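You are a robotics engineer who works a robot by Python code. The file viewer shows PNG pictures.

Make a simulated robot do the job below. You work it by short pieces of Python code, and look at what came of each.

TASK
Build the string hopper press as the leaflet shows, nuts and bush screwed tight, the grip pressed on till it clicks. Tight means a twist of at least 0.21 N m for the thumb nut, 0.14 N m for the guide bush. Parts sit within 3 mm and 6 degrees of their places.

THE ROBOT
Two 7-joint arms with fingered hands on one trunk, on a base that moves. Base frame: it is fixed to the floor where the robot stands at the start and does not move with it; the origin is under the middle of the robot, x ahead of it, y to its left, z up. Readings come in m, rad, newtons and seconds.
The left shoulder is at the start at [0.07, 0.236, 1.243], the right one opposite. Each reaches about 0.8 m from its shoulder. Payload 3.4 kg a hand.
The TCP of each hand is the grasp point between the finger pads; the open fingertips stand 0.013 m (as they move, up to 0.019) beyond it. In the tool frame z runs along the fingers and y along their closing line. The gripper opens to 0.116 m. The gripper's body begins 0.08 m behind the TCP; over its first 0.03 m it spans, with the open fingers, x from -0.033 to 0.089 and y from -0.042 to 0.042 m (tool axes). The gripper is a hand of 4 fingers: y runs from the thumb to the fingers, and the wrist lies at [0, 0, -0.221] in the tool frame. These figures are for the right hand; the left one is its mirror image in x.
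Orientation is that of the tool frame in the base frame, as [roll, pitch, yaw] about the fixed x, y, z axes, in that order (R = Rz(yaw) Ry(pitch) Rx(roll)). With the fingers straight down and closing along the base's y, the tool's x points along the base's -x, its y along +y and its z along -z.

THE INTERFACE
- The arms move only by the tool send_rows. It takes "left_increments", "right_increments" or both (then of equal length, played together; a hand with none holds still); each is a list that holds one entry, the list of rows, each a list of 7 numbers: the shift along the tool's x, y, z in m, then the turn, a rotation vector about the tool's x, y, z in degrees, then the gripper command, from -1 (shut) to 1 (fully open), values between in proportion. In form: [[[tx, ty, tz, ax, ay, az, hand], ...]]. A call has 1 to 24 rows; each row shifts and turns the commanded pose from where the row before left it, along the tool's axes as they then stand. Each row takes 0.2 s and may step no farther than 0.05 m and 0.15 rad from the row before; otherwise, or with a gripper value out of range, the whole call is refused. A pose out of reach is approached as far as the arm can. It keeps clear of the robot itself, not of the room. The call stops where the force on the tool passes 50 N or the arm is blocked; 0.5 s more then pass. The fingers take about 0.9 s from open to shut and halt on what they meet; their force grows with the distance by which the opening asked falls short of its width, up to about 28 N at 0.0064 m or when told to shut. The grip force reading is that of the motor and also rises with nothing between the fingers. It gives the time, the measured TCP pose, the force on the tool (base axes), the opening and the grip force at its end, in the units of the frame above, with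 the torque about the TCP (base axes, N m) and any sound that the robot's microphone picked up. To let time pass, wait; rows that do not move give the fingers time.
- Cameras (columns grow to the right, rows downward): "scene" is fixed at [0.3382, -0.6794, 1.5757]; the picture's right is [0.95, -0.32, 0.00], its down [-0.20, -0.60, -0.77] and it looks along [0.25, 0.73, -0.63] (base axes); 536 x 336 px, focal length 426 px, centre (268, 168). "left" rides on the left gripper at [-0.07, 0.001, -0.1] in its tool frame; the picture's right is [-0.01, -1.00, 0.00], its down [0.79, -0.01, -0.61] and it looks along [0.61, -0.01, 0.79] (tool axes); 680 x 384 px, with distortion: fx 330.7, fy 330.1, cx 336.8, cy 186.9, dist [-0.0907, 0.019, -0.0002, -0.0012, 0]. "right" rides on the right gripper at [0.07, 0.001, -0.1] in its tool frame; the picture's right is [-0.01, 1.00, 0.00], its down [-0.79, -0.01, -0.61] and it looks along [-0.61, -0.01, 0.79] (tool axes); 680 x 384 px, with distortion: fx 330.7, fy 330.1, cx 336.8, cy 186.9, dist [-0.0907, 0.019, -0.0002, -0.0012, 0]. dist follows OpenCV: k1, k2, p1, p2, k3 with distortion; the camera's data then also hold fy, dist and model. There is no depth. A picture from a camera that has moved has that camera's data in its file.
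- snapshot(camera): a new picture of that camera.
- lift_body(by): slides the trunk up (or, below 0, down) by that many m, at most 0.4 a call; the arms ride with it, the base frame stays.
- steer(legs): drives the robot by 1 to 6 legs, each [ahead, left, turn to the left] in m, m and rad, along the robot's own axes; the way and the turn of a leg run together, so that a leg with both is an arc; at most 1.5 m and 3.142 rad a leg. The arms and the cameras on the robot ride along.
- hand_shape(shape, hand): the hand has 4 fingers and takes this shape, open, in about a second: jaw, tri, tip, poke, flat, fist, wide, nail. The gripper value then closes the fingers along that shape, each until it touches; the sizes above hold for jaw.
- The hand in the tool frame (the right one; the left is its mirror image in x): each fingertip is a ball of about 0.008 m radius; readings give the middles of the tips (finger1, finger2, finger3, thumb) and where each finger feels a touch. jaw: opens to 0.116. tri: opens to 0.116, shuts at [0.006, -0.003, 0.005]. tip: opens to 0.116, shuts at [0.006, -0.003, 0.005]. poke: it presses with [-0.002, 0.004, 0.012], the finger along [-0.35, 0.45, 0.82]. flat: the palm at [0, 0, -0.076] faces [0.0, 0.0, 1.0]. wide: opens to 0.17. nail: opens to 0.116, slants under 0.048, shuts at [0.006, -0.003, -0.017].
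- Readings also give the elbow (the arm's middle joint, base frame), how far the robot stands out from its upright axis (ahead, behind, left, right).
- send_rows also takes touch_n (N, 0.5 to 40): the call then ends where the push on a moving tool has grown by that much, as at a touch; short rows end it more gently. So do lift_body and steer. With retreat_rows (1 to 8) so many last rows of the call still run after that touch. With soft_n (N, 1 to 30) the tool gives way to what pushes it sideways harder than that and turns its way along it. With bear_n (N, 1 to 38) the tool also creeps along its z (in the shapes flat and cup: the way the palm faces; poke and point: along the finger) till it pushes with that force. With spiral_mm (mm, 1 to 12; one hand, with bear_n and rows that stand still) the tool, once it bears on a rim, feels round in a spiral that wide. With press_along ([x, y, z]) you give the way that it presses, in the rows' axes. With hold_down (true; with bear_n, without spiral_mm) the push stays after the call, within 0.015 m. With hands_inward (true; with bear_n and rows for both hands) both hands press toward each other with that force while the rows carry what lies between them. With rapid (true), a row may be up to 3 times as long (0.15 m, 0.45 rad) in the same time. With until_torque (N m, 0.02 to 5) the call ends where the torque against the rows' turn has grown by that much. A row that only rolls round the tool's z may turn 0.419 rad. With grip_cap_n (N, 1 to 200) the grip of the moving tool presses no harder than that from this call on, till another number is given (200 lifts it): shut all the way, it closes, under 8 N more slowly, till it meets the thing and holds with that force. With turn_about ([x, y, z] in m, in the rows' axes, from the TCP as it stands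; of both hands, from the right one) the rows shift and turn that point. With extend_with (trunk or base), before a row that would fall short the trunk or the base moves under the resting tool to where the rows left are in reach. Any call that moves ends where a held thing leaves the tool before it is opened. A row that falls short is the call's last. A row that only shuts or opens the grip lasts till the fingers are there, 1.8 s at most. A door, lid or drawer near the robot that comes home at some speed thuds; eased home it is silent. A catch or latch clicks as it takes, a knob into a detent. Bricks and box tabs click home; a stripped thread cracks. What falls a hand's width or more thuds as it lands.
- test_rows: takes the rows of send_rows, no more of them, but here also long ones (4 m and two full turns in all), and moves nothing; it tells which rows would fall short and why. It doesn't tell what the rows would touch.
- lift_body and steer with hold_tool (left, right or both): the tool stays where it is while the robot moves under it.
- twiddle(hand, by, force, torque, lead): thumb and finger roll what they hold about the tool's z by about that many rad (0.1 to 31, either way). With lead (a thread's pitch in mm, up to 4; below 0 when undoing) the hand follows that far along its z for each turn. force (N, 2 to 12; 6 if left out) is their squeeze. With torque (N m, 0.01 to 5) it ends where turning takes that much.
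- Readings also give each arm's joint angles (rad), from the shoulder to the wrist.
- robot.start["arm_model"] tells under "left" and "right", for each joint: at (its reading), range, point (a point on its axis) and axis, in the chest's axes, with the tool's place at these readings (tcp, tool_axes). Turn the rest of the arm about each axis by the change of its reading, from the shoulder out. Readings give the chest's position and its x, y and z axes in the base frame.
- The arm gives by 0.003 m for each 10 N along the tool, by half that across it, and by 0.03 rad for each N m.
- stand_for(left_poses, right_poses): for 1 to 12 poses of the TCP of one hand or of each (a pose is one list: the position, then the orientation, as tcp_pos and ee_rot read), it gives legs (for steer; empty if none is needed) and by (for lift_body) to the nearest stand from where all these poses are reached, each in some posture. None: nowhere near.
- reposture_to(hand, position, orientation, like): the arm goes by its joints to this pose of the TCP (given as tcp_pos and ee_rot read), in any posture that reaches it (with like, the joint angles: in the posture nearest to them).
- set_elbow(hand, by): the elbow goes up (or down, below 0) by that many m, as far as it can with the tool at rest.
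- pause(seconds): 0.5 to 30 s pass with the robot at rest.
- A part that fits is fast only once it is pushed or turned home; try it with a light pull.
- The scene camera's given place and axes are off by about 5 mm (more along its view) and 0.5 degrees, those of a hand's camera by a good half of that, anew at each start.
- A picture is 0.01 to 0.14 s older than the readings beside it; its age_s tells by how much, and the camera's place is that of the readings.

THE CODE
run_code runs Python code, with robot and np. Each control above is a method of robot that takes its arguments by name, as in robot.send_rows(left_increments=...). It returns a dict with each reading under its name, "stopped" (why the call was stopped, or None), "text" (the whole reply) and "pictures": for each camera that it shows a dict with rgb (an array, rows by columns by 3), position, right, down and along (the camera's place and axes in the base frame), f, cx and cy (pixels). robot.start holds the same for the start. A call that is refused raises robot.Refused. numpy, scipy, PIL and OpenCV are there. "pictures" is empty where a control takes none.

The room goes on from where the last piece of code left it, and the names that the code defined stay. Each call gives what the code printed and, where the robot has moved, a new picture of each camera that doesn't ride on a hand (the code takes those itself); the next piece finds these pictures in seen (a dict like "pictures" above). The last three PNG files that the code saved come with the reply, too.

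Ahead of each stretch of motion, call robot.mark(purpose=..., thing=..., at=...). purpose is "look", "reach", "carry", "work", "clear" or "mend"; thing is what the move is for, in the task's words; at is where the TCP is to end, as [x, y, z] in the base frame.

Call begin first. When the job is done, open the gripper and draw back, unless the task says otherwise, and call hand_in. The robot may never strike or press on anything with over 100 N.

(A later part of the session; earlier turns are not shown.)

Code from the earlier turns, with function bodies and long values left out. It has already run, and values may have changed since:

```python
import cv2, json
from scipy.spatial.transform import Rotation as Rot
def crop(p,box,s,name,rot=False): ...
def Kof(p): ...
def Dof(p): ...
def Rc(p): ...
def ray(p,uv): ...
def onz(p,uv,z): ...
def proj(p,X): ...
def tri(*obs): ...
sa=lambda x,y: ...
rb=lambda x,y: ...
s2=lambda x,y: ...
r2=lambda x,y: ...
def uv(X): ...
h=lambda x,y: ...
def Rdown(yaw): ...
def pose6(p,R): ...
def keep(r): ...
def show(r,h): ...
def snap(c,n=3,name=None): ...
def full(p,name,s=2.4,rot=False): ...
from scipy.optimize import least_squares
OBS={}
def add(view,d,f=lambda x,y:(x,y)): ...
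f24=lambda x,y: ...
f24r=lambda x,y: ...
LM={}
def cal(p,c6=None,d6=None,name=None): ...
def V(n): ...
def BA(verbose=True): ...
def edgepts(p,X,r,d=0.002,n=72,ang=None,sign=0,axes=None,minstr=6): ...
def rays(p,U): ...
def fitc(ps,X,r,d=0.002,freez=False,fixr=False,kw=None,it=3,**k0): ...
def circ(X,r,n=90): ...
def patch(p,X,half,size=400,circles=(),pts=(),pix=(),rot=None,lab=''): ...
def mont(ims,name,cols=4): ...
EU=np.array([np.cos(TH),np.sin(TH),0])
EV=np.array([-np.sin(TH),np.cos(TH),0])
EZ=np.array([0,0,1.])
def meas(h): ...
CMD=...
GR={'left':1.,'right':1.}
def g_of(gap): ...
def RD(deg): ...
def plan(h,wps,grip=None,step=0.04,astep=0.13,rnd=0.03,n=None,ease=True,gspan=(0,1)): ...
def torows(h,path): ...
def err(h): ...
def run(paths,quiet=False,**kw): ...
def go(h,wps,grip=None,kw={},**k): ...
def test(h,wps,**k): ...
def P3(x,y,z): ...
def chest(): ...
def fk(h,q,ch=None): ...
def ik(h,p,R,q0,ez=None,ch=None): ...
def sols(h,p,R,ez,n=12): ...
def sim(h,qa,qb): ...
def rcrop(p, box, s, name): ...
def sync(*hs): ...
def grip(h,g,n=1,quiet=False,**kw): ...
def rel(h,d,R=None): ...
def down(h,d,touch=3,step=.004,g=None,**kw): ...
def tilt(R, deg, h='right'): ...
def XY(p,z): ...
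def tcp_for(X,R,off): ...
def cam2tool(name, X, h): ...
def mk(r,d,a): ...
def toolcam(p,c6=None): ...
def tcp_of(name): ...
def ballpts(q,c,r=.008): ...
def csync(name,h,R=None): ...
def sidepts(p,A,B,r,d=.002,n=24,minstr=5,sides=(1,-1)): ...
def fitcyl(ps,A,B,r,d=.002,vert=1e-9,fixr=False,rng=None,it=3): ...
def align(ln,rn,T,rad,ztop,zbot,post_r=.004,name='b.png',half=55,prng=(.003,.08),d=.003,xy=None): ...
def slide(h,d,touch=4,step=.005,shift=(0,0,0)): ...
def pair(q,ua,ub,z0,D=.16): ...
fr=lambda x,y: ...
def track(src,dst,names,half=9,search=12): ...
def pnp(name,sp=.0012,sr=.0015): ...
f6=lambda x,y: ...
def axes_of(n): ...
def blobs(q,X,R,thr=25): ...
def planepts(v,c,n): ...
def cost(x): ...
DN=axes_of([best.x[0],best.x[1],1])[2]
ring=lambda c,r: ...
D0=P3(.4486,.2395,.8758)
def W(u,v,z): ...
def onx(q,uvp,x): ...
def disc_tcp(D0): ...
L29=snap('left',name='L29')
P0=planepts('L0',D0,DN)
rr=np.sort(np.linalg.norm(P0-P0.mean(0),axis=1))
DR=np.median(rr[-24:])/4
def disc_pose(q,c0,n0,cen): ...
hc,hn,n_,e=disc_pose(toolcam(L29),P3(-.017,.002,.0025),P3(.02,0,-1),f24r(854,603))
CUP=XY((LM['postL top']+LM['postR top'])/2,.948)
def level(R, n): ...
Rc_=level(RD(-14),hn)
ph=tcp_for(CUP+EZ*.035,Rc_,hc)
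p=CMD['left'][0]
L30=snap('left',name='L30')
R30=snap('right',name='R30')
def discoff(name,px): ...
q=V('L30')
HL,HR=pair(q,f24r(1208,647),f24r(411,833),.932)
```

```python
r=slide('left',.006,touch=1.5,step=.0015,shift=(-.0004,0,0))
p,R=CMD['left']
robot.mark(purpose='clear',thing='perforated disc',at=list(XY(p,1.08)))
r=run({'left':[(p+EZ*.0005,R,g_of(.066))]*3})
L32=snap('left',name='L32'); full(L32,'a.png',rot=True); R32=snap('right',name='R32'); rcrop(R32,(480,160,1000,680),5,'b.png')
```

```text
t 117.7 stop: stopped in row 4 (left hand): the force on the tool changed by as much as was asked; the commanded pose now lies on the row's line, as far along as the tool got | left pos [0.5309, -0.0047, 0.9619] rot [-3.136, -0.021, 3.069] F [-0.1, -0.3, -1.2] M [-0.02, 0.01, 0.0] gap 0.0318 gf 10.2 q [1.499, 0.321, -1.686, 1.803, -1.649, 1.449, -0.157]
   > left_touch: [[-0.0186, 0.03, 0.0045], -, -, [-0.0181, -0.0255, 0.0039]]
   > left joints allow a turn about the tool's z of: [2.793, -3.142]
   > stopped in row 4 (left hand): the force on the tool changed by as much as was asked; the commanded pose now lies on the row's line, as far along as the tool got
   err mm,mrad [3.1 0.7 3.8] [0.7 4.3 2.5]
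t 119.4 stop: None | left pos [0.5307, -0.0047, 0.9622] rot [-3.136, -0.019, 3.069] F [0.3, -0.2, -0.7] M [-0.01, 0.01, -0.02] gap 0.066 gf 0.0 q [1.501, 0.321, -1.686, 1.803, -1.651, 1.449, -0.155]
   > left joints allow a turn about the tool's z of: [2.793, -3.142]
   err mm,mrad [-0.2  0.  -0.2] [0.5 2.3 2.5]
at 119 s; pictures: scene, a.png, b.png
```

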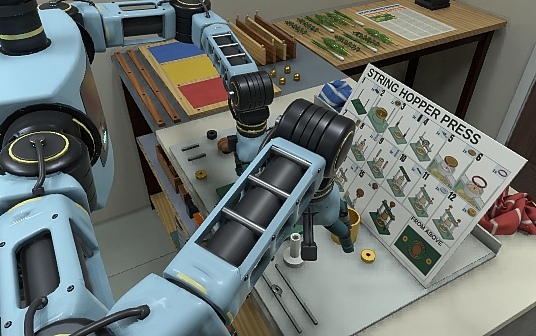

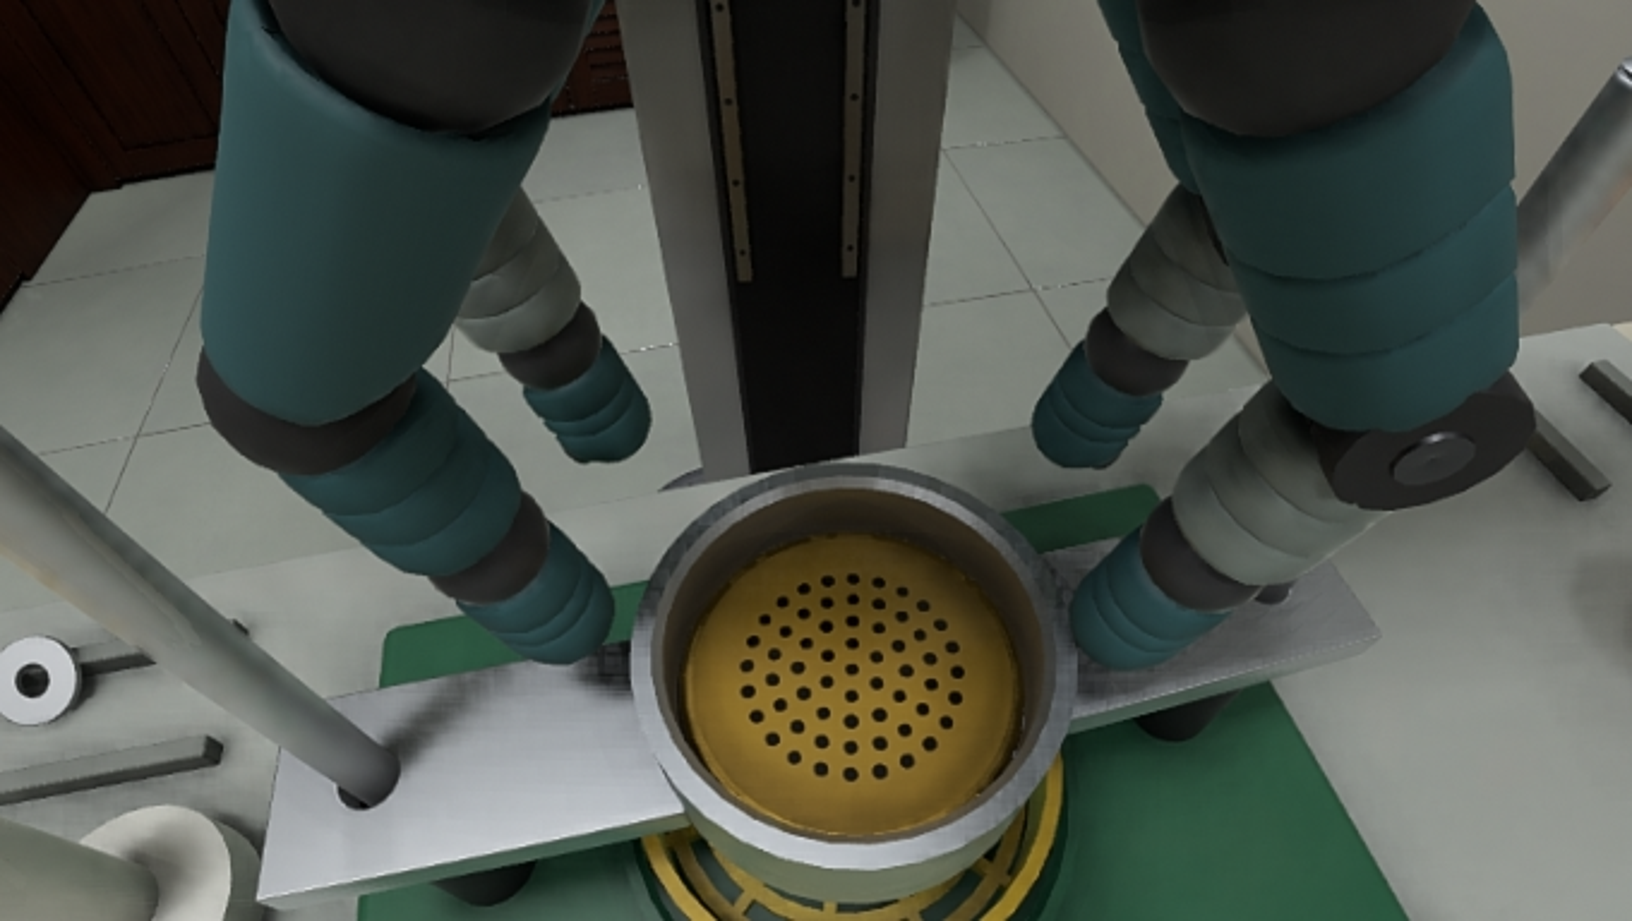

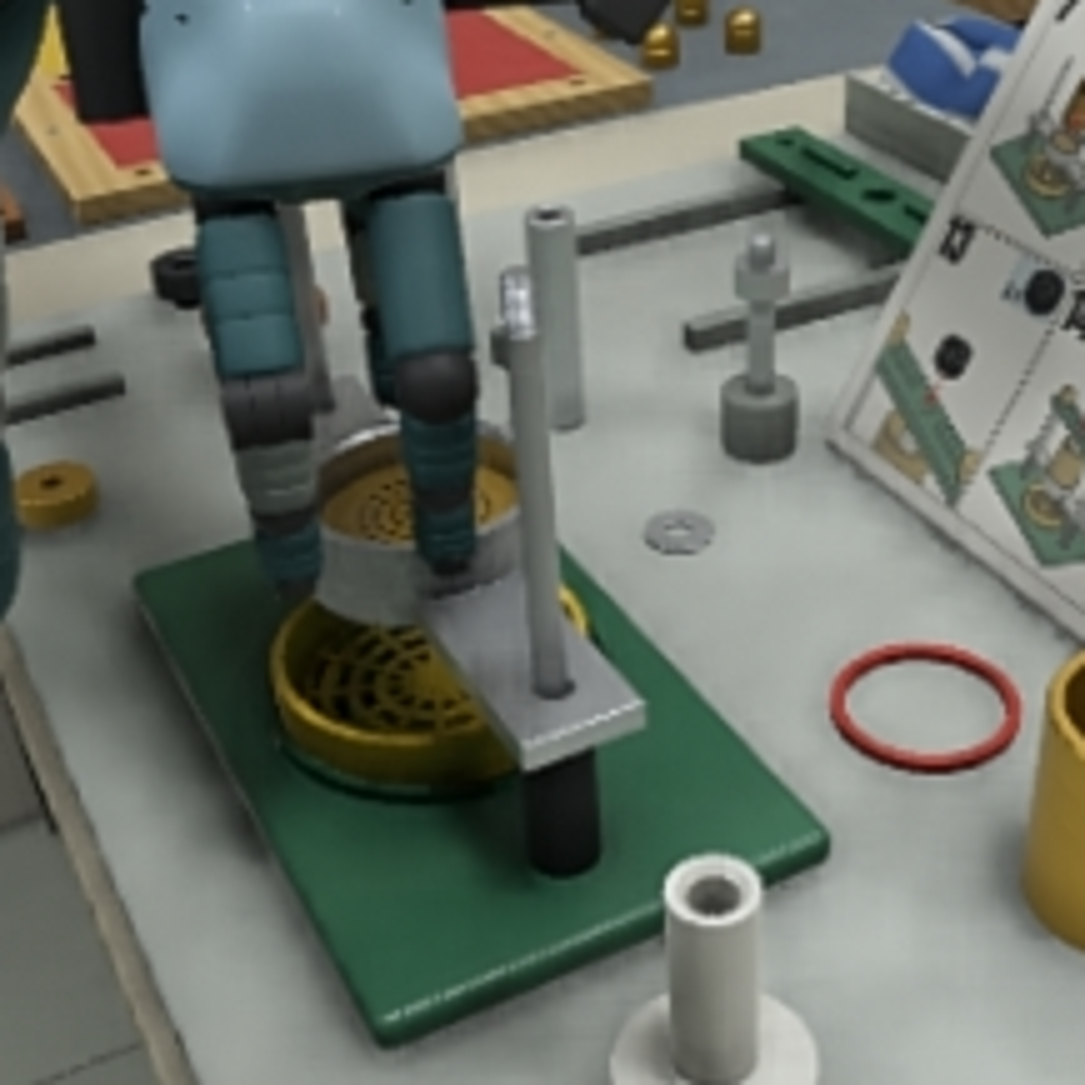

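```python
q=V('L32'); print(disc_pose(q,XY(CUP,.937),EZ,f24r(852,669)),fitc(q,CUP,.0339,d=.0015,ang=(-75,60),fixr=True)[0])
PARK_L=(W(-.04,.29,1.10),tilt(RD(112),15,'left'))
p,R=CMD['left']
test('left',[(XY(p,1.09),RD(-10)),(W(-.03,.15,1.11),RD(50)),PARK_L])
robot.mark(purpose='clear',thing='perforated disc',at=list(PARK_L[0]))
r=go('left',[(XY(p,1.09),RD(-10)),(W(-.03,.15,1.11),RD(50)),PARK_L],grip=1,gspan=(.35,.8),step=.045,astep=.14)
L33=snap('left',name='L33'); full(L33,'a.png',rot=True)
for vv in(['R1','R7'],['R6','R5'],['L15']):
    for r0 in(.0275,.0235): print(vv,fitc([V(v) for v in vv],LM['ring'],r0,d=.0015)[::2])
mont([patch(V(v),LM['ring'],hf,800,circles=[np.r_[LM['ring'],.0275],np.r_[XY(LM['ring'],.8633),.0275]],rot=True) for v,hf in(('R6',55),('R1',28))],'b.png',2)
```

```text
(array([ 0.5467, -0.0043,  0.9404]), array([-0.006 , -0.0028,  1.    ]), 61, np.float64(1.0889624759855865)) [ 0.5442 -0.0014  0.948   0.0339]
every row is in reach
left fingertips at the last pose, as now bent (base frame): [[0.411, 0.272, 1.09], [0.43, 0.241, 1.1], [0.5, 0.284, 1.1], [0.481, 0.315, 1.09]]
t 124.4 stop: None | left pos [0.4562, 0.2789, 1.1008] rot [3.14, -0.262, -1.02] F [-0.4, 0.5, -0.2] M [0.06, -0.01, -0.02] gap 0.1158 gf 0.0 q [1.714, 1.747, -1.405, 2.48, -1.272, 1.524, 1.307]
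   > left joints allow a turn about the tool's z of: [4.189, -1.571]
   err mm,mrad [-1.6 -0.5  0.8] [-1.   1.2 -2.9]
['R1', 'R7'] (array([ 0.6811, -0.0477,  0.8662,  0.0284]), 0.13172411922345828)
['R1', 'R7'] (array([ 0.6799, -0.0489,  0.8662,  0.0233]), 0.18285165288111938)
['R6', 'R5'] (array([ 0.6807, -0.0467,  0.8662,  0.0269]), 0.33105096983971977)
['R6', 'R5'] (array([ 0.6797, -0.0479,  0.8662,  0.0228]), 0.4424705553389664)
['L15'] (array([ 0.68  , -0.0478,  0.8662,  0.0265]), 0.20900463701507416)
['L15'] (array([ 0.68  , -0.0485,  0.8662,  0.0232]), 0.2081726576896546)
at 124 s; pictures: scene, a.png, b.png
```

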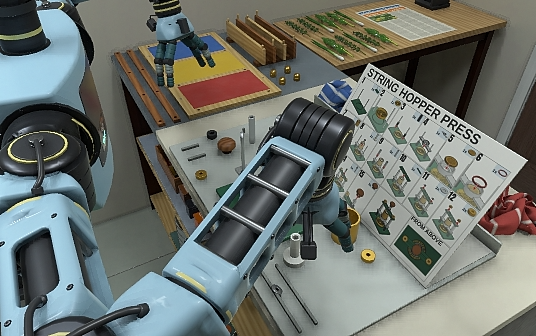

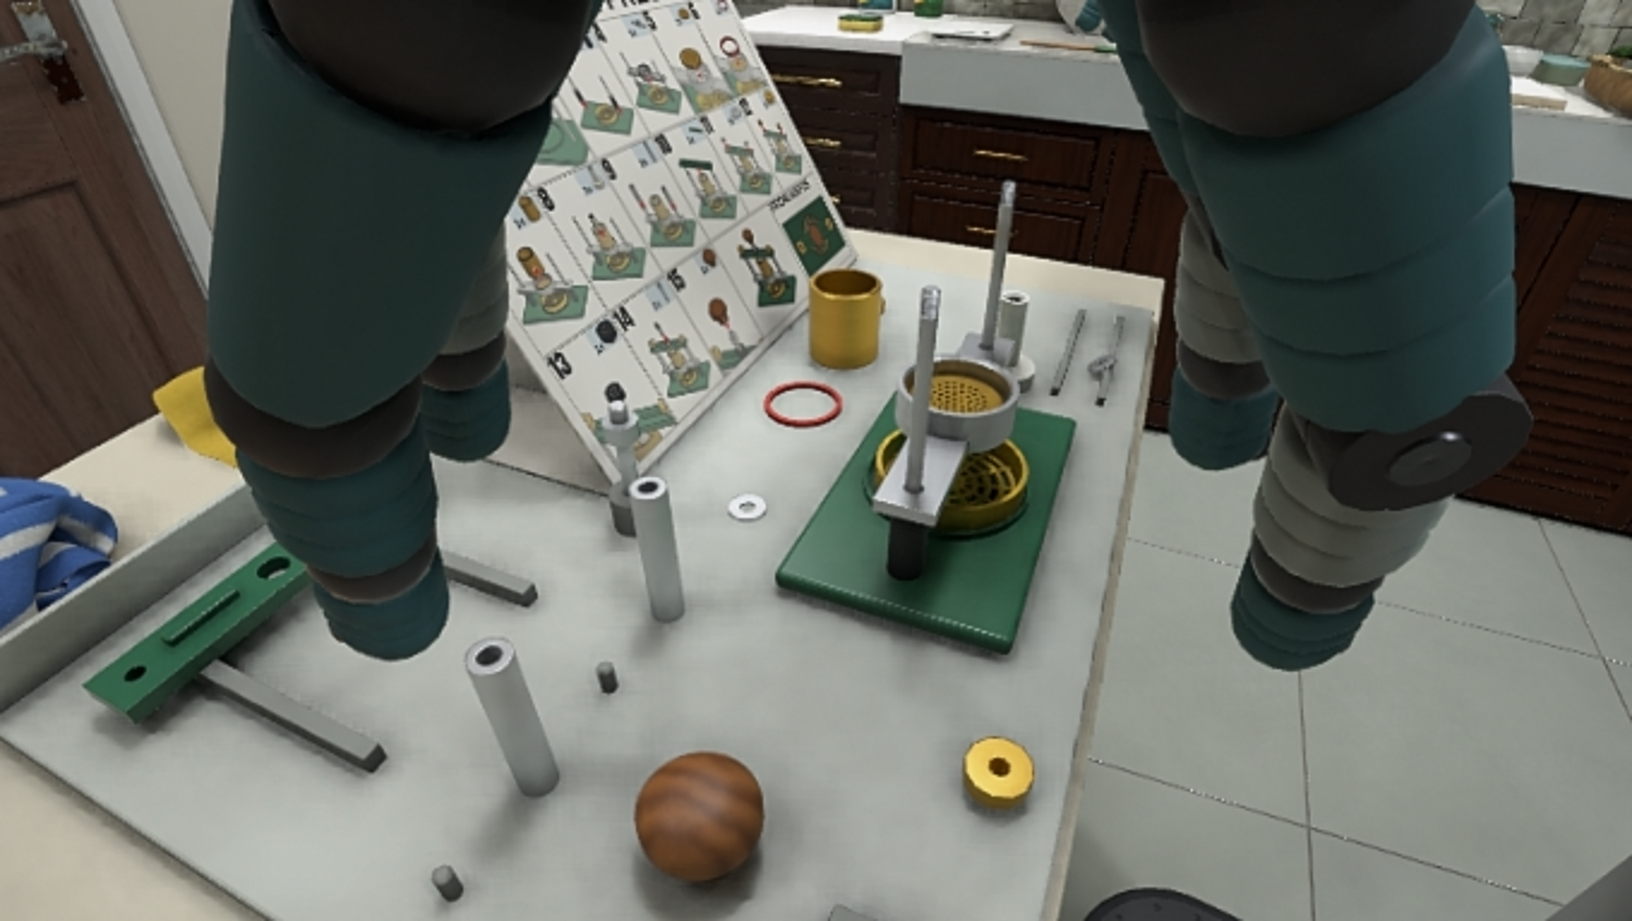

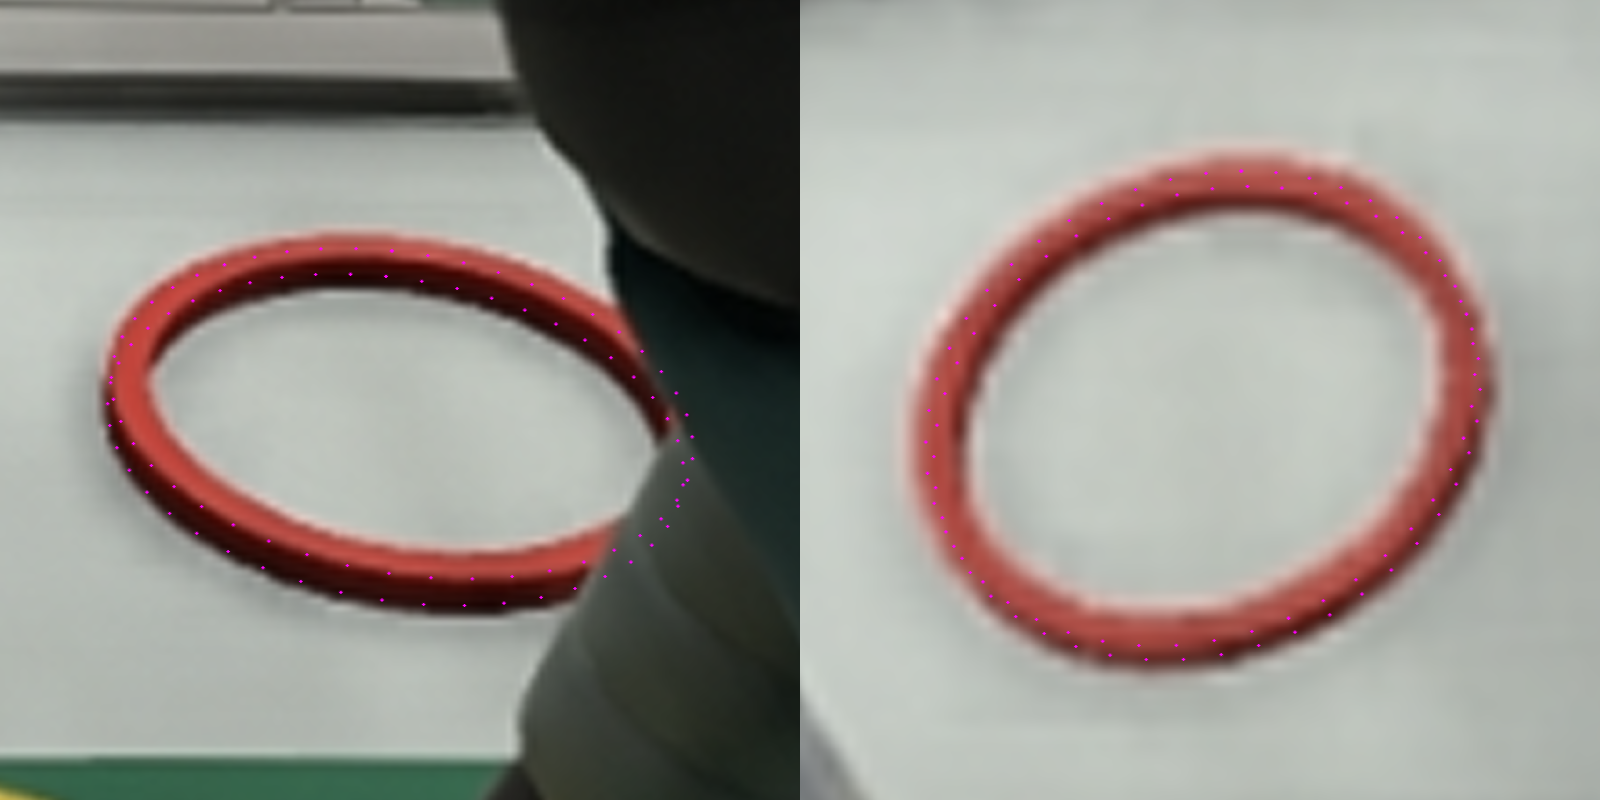

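```python
RING=P3(.6802,-.0480,.8673)
robot.mark(purpose='reach',thing='red seal ring',at=list(XY(RING,.86)))
r=robot.hand_shape(shape='nail',hand='right'); keep(r); GR['right']=1.; print(r['right_fingertips'])
csync('R32','right'); CMD['right']=(CMD['right'][0],meas('right')[1])
Rr=RD(90); ph=XY(RING-EU*.015+EV*.012,.945)
test('right',[(W(.07,-.15,1.10),RD(80)),(XY(ph,1.05),Rr),(ph,Rr),(XY(ph,.855),Rr)])
r=go('right',[(W(.08,-.17,1.11),RD(85)),(XY(ph,1.06),Rr),(ph,Rr)],grip=g_of(.046),gspan=(0,.5),step=.04); print(r['right_fingertips'])
R34=snap('right',name='R34'); full(R34,'a.png',rot=True); L34=snap('left',name='L34'); rcrop(L34,(600,50,1100,500),6,'b.png')
```

```text
[[0.0193, 0.0658, 0.0036], [-0.019, 0.0659, 0.0039], [-0.0188, -0.0654, 0.0048], [0.0175, -0.0661, 0.0047]]
every row is in reach
right fingertips at the last pose, as now bent (base frame): [[0.602, -0.068, 0.85], [0.596, -0.03, 0.85], [0.726, -0.008, 0.85], [0.732, -0.045, 0.85]]
t 129.3 stop: None | right pos [0.6631, -0.0364, 0.9436] rot [-3.14, -0.002, -1.401] F [-0.6, 0.3, 0.0] M [-0.01, 0.01, -0.01] gap 0.0459 gf 0.0 q [1.37, 0.267, -1.531, 1.283, -1.758, 1.501, 0.852]
   > right joints allow a turn about the tool's z of: [2.094, -3.84]
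   err mm,mrad [-0.3  2.3 -1.4] [-1.7 -1.9  0.5]
[[0.0192, 0.0279, -0.0141], [-0.0195, 0.0281, -0.0136], [-0.0196, -0.0278, -0.0131], [0.0175, -0.0277, -0.0135]]
at 129 s; pictures: scene, a.png, b.png
```

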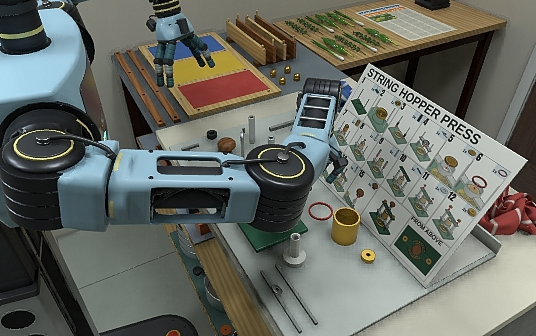

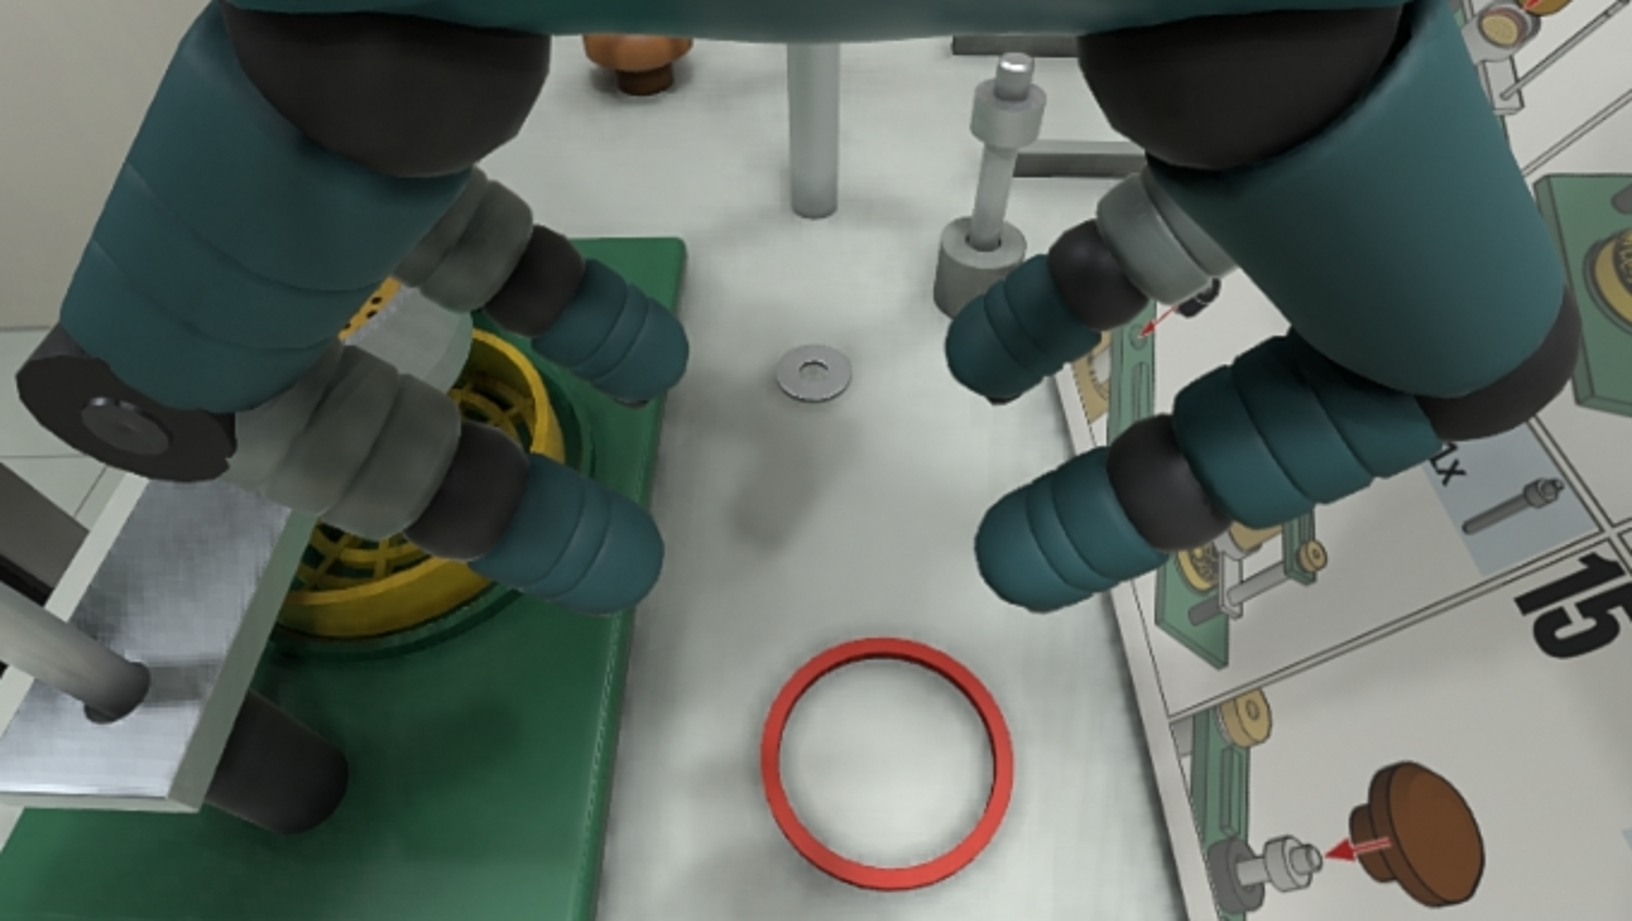

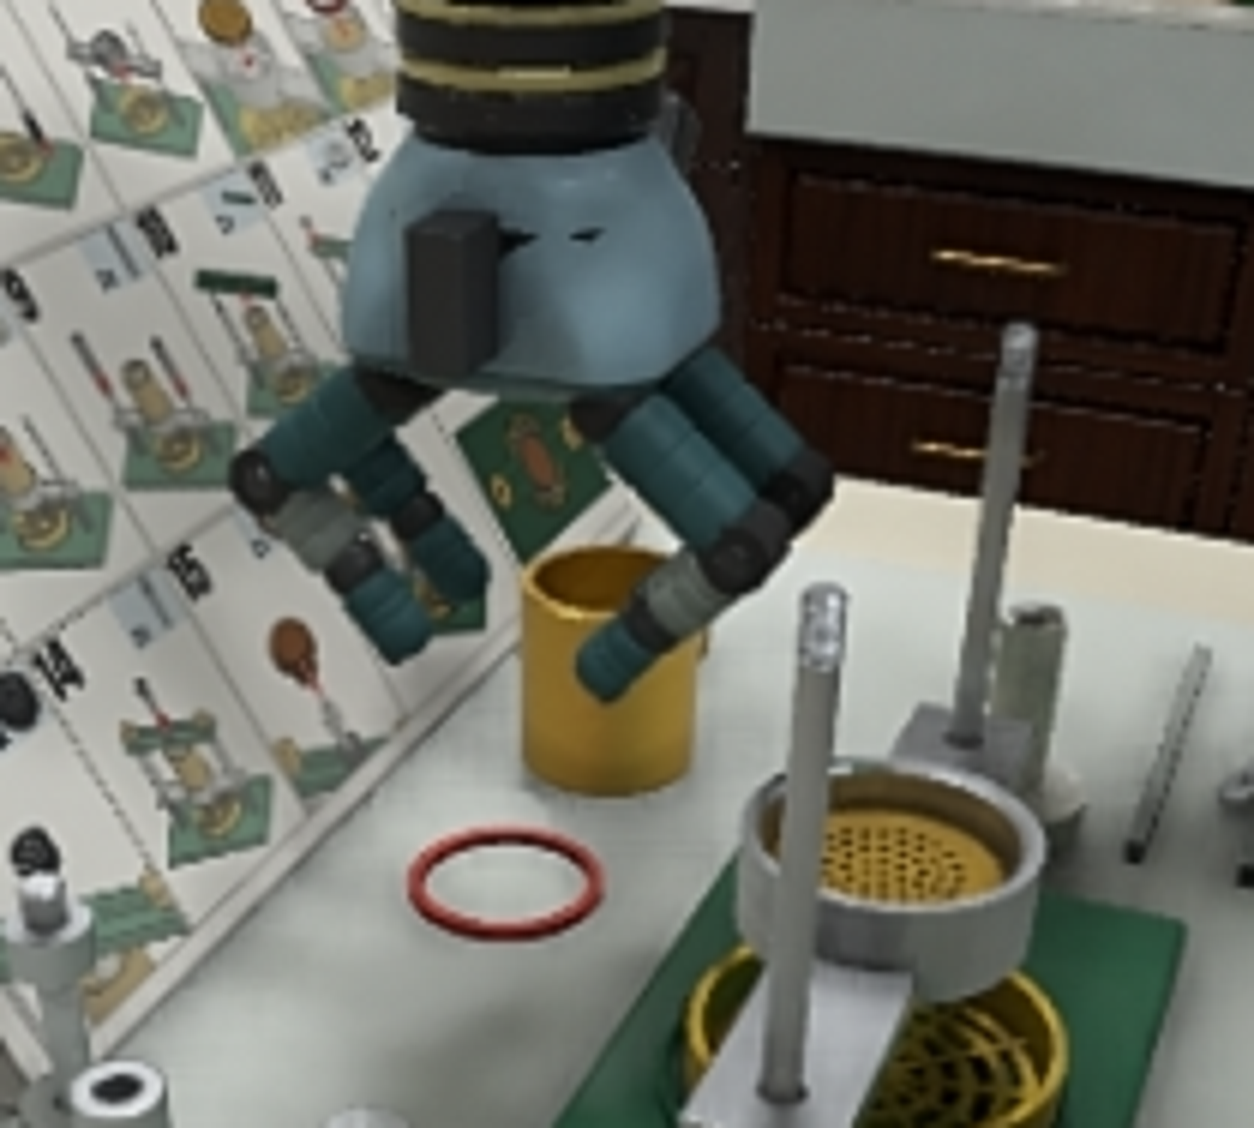

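```python
add('R34',{'ring':(887,757),'washer2':(814,371)},f24r); del OBS['R34','ring']; print(pnp('R34'))
q=V('R34'); ro=fitc(q,RING,.028,d=.0015,ang=(10,190))[0]; ri=fitc(q,RING,.024,d=.0012,ang=(190,370))[0]; print(ro,ri,tcp_of('R34')[0])
RING=(ro[:3]+ri[:3])/2
csync('R34','right',Rr)
NAIL={'right':P3(.0185,.001,-.008),'left':P3(-.0185,.0004,-.008)}
pg=tcp_for(XY(RING-EU*.026,.8633+.007),Rr,NAIL['right']); print(pg)
r=go('right',[(XY(pg,.90),Rr),(pg,Rr)],grip=g_of(.015),gspan=(0,.6),step=.025,rnd=.01); print(r['right_fingertips'])
R35=snap('right',name='R35'); full(R35,'a.png',rot=True); L35=snap('left',name='L35'); rcrop(L35,(650,200,1000,500),8,'b.png')
```

```text
(array([-0.5,  1.2,  1.4,  0.5,  0.2,  0.1]), np.float64(0.12))
[ 0.6801 -0.049   0.8673  0.0286] [ 0.68   -0.0494  0.8673  0.0242] [ 0.6636 -0.0353  0.9436]
[ 0.6523 -0.0352  0.8623]
t 130.7 stop: None | right pos [0.652, -0.0376, 0.8628] rot [-3.14, -0.002, -1.401] F [0.5, 0.5, -0.7] M [-0.02, -0.01, 0.0] gap 0.0142 gf 0.0 q [1.243, 0.244, -1.602, 1.215, -1.838, 1.358, 0.838]
   > right joints allow a turn about the tool's z of: [2.269, -3.84]
   err mm,mrad [-0.3 -2.4  0.5] [-1.7 -1.9  0.5]
[[0.0184, 0.0154, -0.0183], [-0.0188, 0.0149, -0.0172], [-0.0189, -0.0136, -0.0179], [0.0189, -0.0153, -0.0171]]
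at 131 s; pictures: scene, a.png, b.png
```

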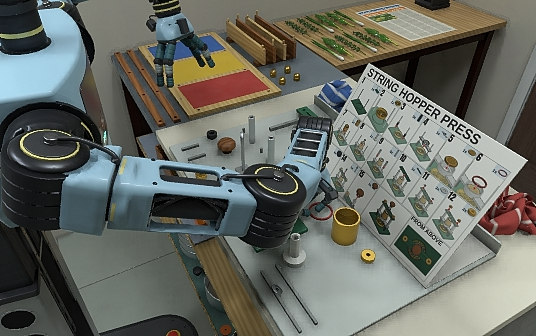

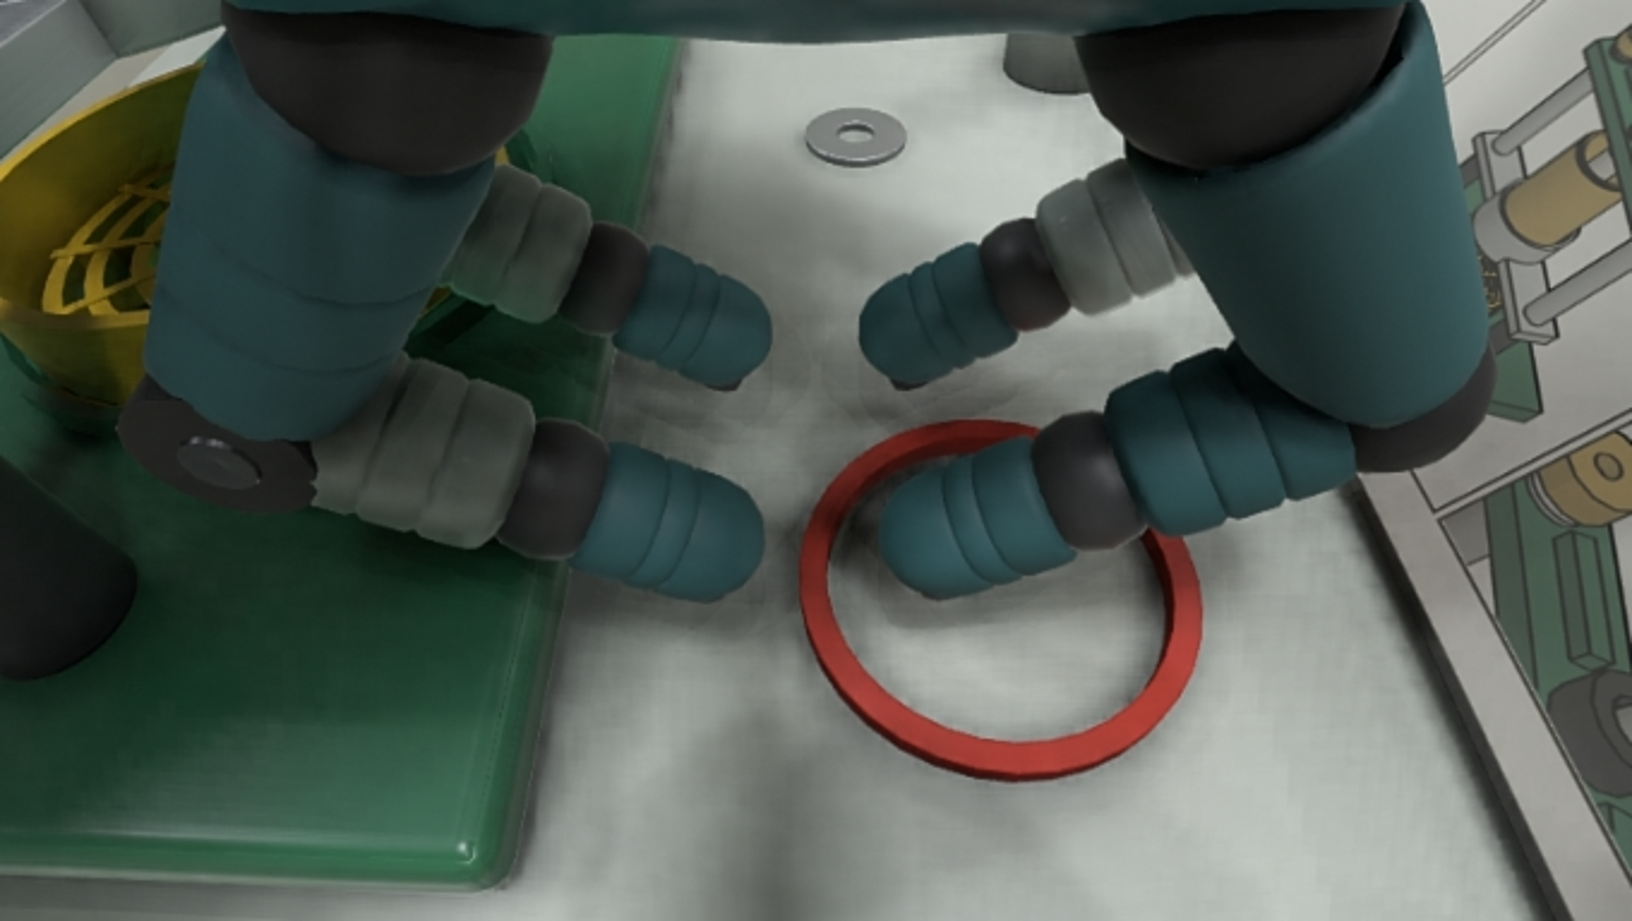

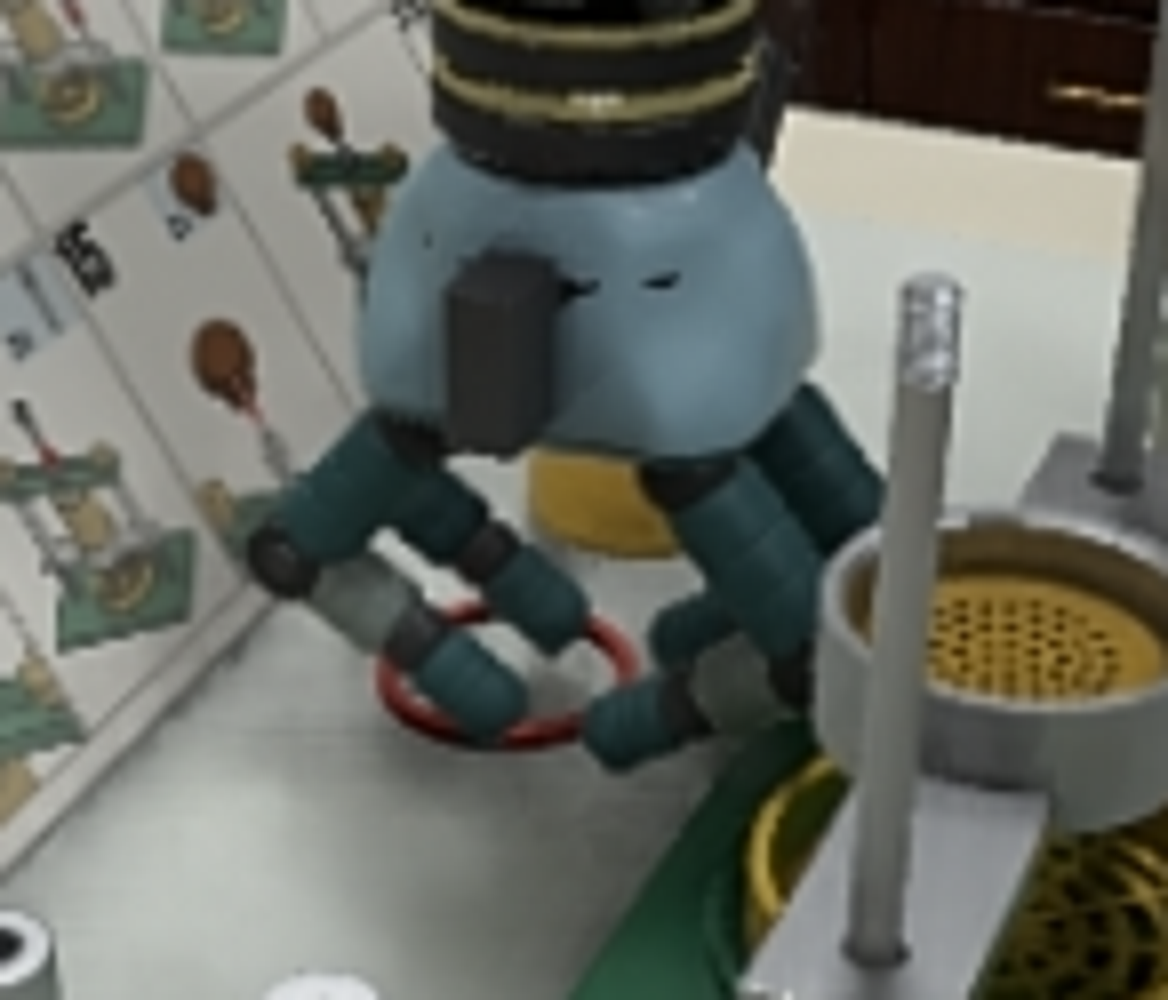

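```python
p,R=CMD['right']; g=GR['right']
p=p-EU*.0008-EZ*.004
r=run({'right':[(p,R,g)]},quiet=True)
r=run({'right':[(p,R,g)]*4},bear_n=3); CMD['right']=(CMD['right'][0],R); print(r['right_fingertips'])
p=CMD['right'][0]
r=run({'right':[(p,R,-1)]*3},bear_n=3,grip_cap_n=5); CMD['right']=(CMD['right'][0],R); print(r['right_fingertips'])
R36=snap('right',name='R36'); full(R36,'a.png',rot=True); L36=snap('left',name='L36'); rcrop(L36,(650,200,1000,500),8,'b.png')
```

```text
t 132.4 stop: None | right pos [0.6525, -0.039, 0.8552] rot [-3.14, -0.002, -1.401] F [-0.1, 0.3, 1.0] M [0.04, 0.07, 0.01] gap 0.015 gf 0.1 q [1.234, 0.239, -1.607, 1.204, -1.845, 1.346, 0.836]
   > right_touch: [[0.0191, 0.0342, -0.02], [-0.0192, 0.0347, -0.02], -, -]
   > right joints allow a turn about the tool's z of: [2.269, -3.84]
   err mm,mrad [ 1.  -3.6 -3.1] [-1.7 -1.9  0.5]
[[0.019, 0.0147, -0.0176], [-0.0188, 0.0156, -0.0168], [-0.019, -0.0152, -0.0173], [0.0176, -0.0157, -0.0177]]
t 133.7 stop: None | right pos [0.6519, -0.0384, 0.8548] rot [-3.138, -0.003, -1.401] F [-1.4, -1.0, 2.7] M [-0.04, 0.0, 0.01] gap 0.0001 gf 5.0 q [1.23, 0.237, -1.611, 1.201, -1.848, 1.342, 0.836]
   > right_touch: [[0.0172, 0.002, -0.0116], -, -, [0.0207, -0.0014, -0.0109]]
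   > right joints allow a turn about the tool's z of: [2.269, -3.84]
   err mm,mrad [-0.6  0.6 -0.4] [-2.4 -4.   0.5]
[[0.0187, 0.0051, -0.0174], [-0.0184, 0.0054, -0.018], [-0.019, -0.006, -0.0175], [0.0179, -0.0064, -0.0178]]
at 134 s; pictures: scene, a.png, b.png
```

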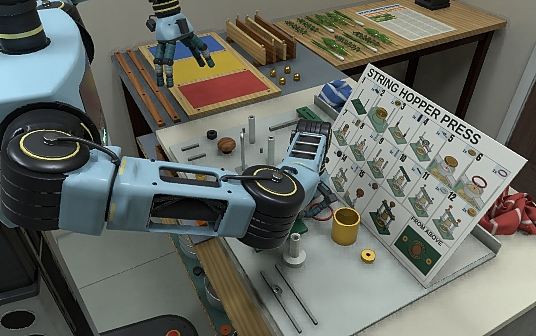

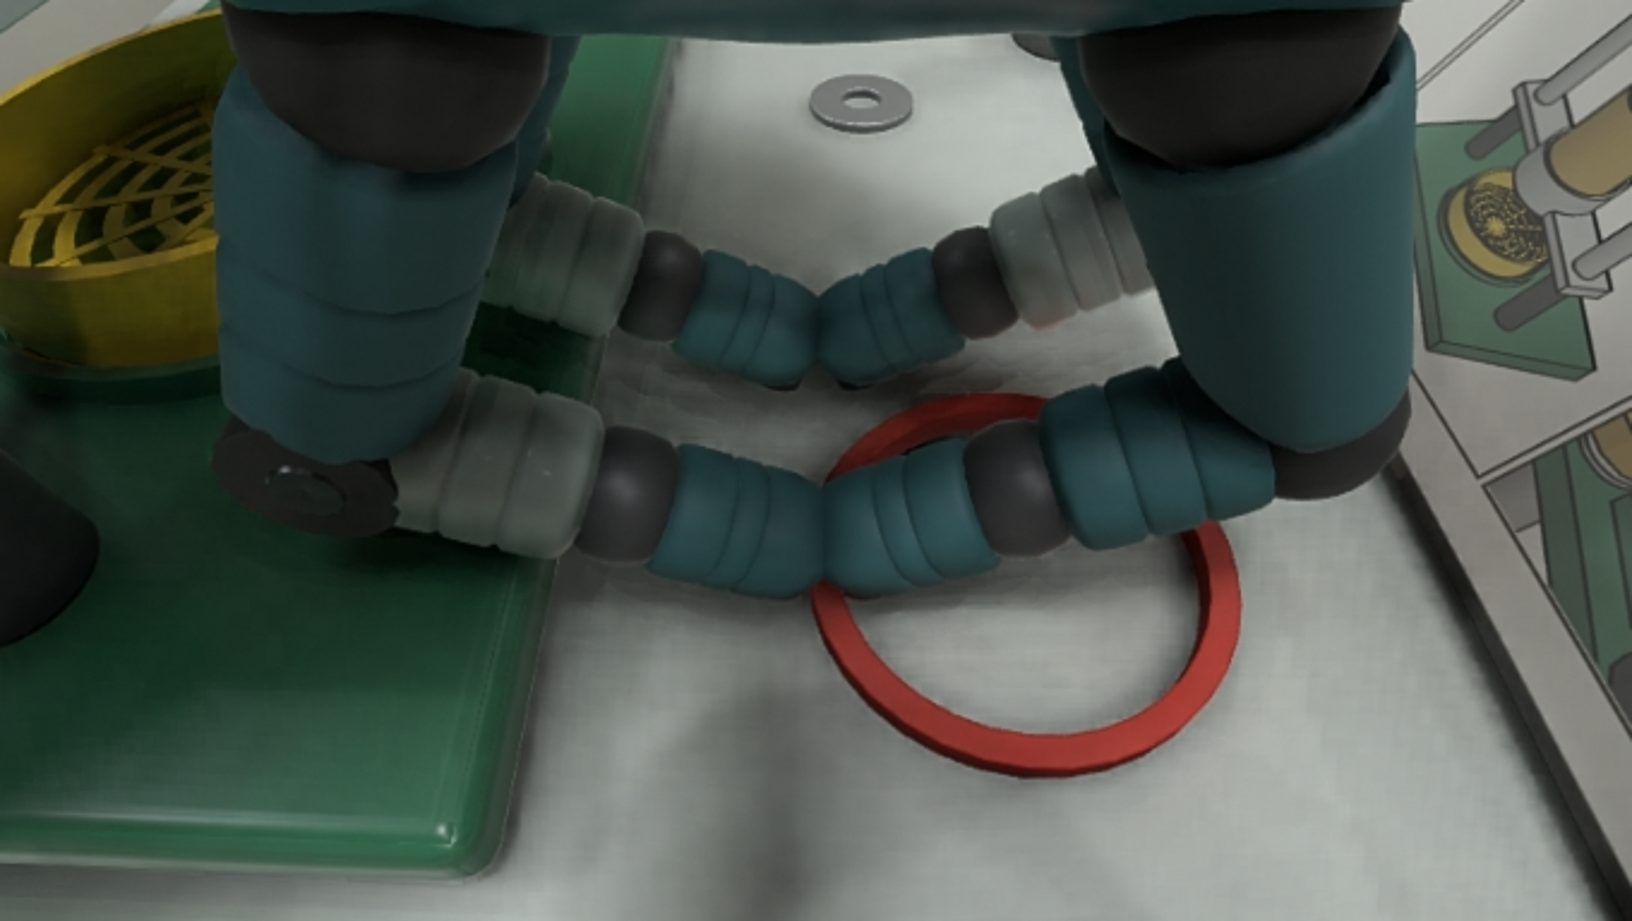

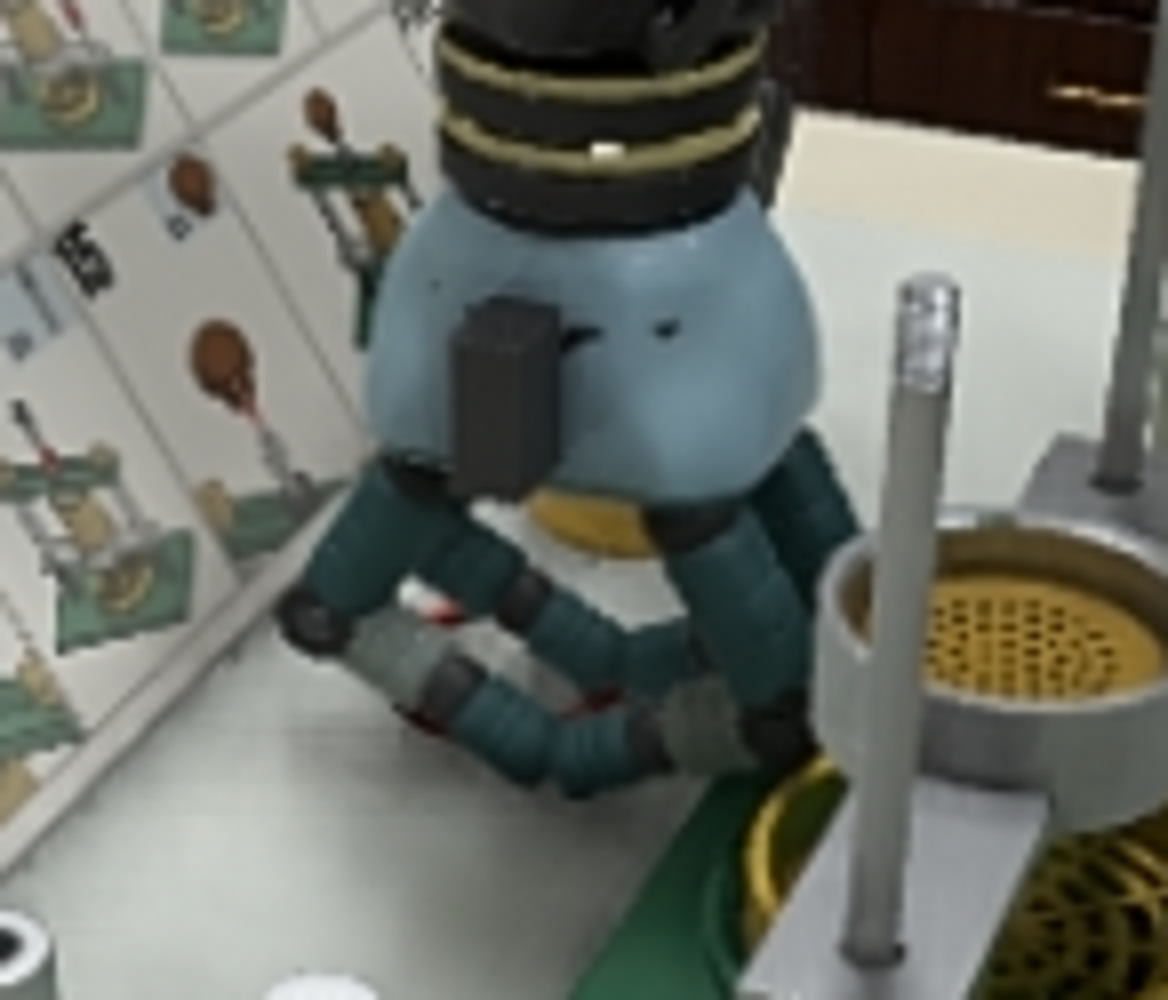

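```python
robot.mark(purpose='carry',thing='red seal ring',at=list(W(-.026,.019,.942)))
p,R=CMD['right']
r=run({'right':[(p+EZ*z,R,-1) for z in(.004,.012,.02,.028)]})
R37=snap('right',name='R37'); full(R37,'a.png',rot=True); L37=snap('left',name='L37'); rcrop(L37,(650,200,1000,500),8,'b.png')
```

```text
t 135.1 stop: None | right pos [0.6503, -0.0383, 0.8798] rot [-3.14, -0.003, -1.401] F [-0.3, -0.1, -0.1] M [0.01, 0.0, 0.01] gap 0.0001 gf 3.4 q [1.271, 0.264, -1.588, 1.26, -1.826, 1.391, 0.857]
   > right_touch: [[0.0161, 0.0011, -0.0117], -, -, [0.0165, -0.0014, -0.0124]]
   > right joints allow a turn about the tool's z of: [2.443, -3.84]
   err mm,mrad [-1.6  0.1 -3. ] [-2.7 -2.1  0.5]
at 135 s; pictures: scene, a.png, b.png
```

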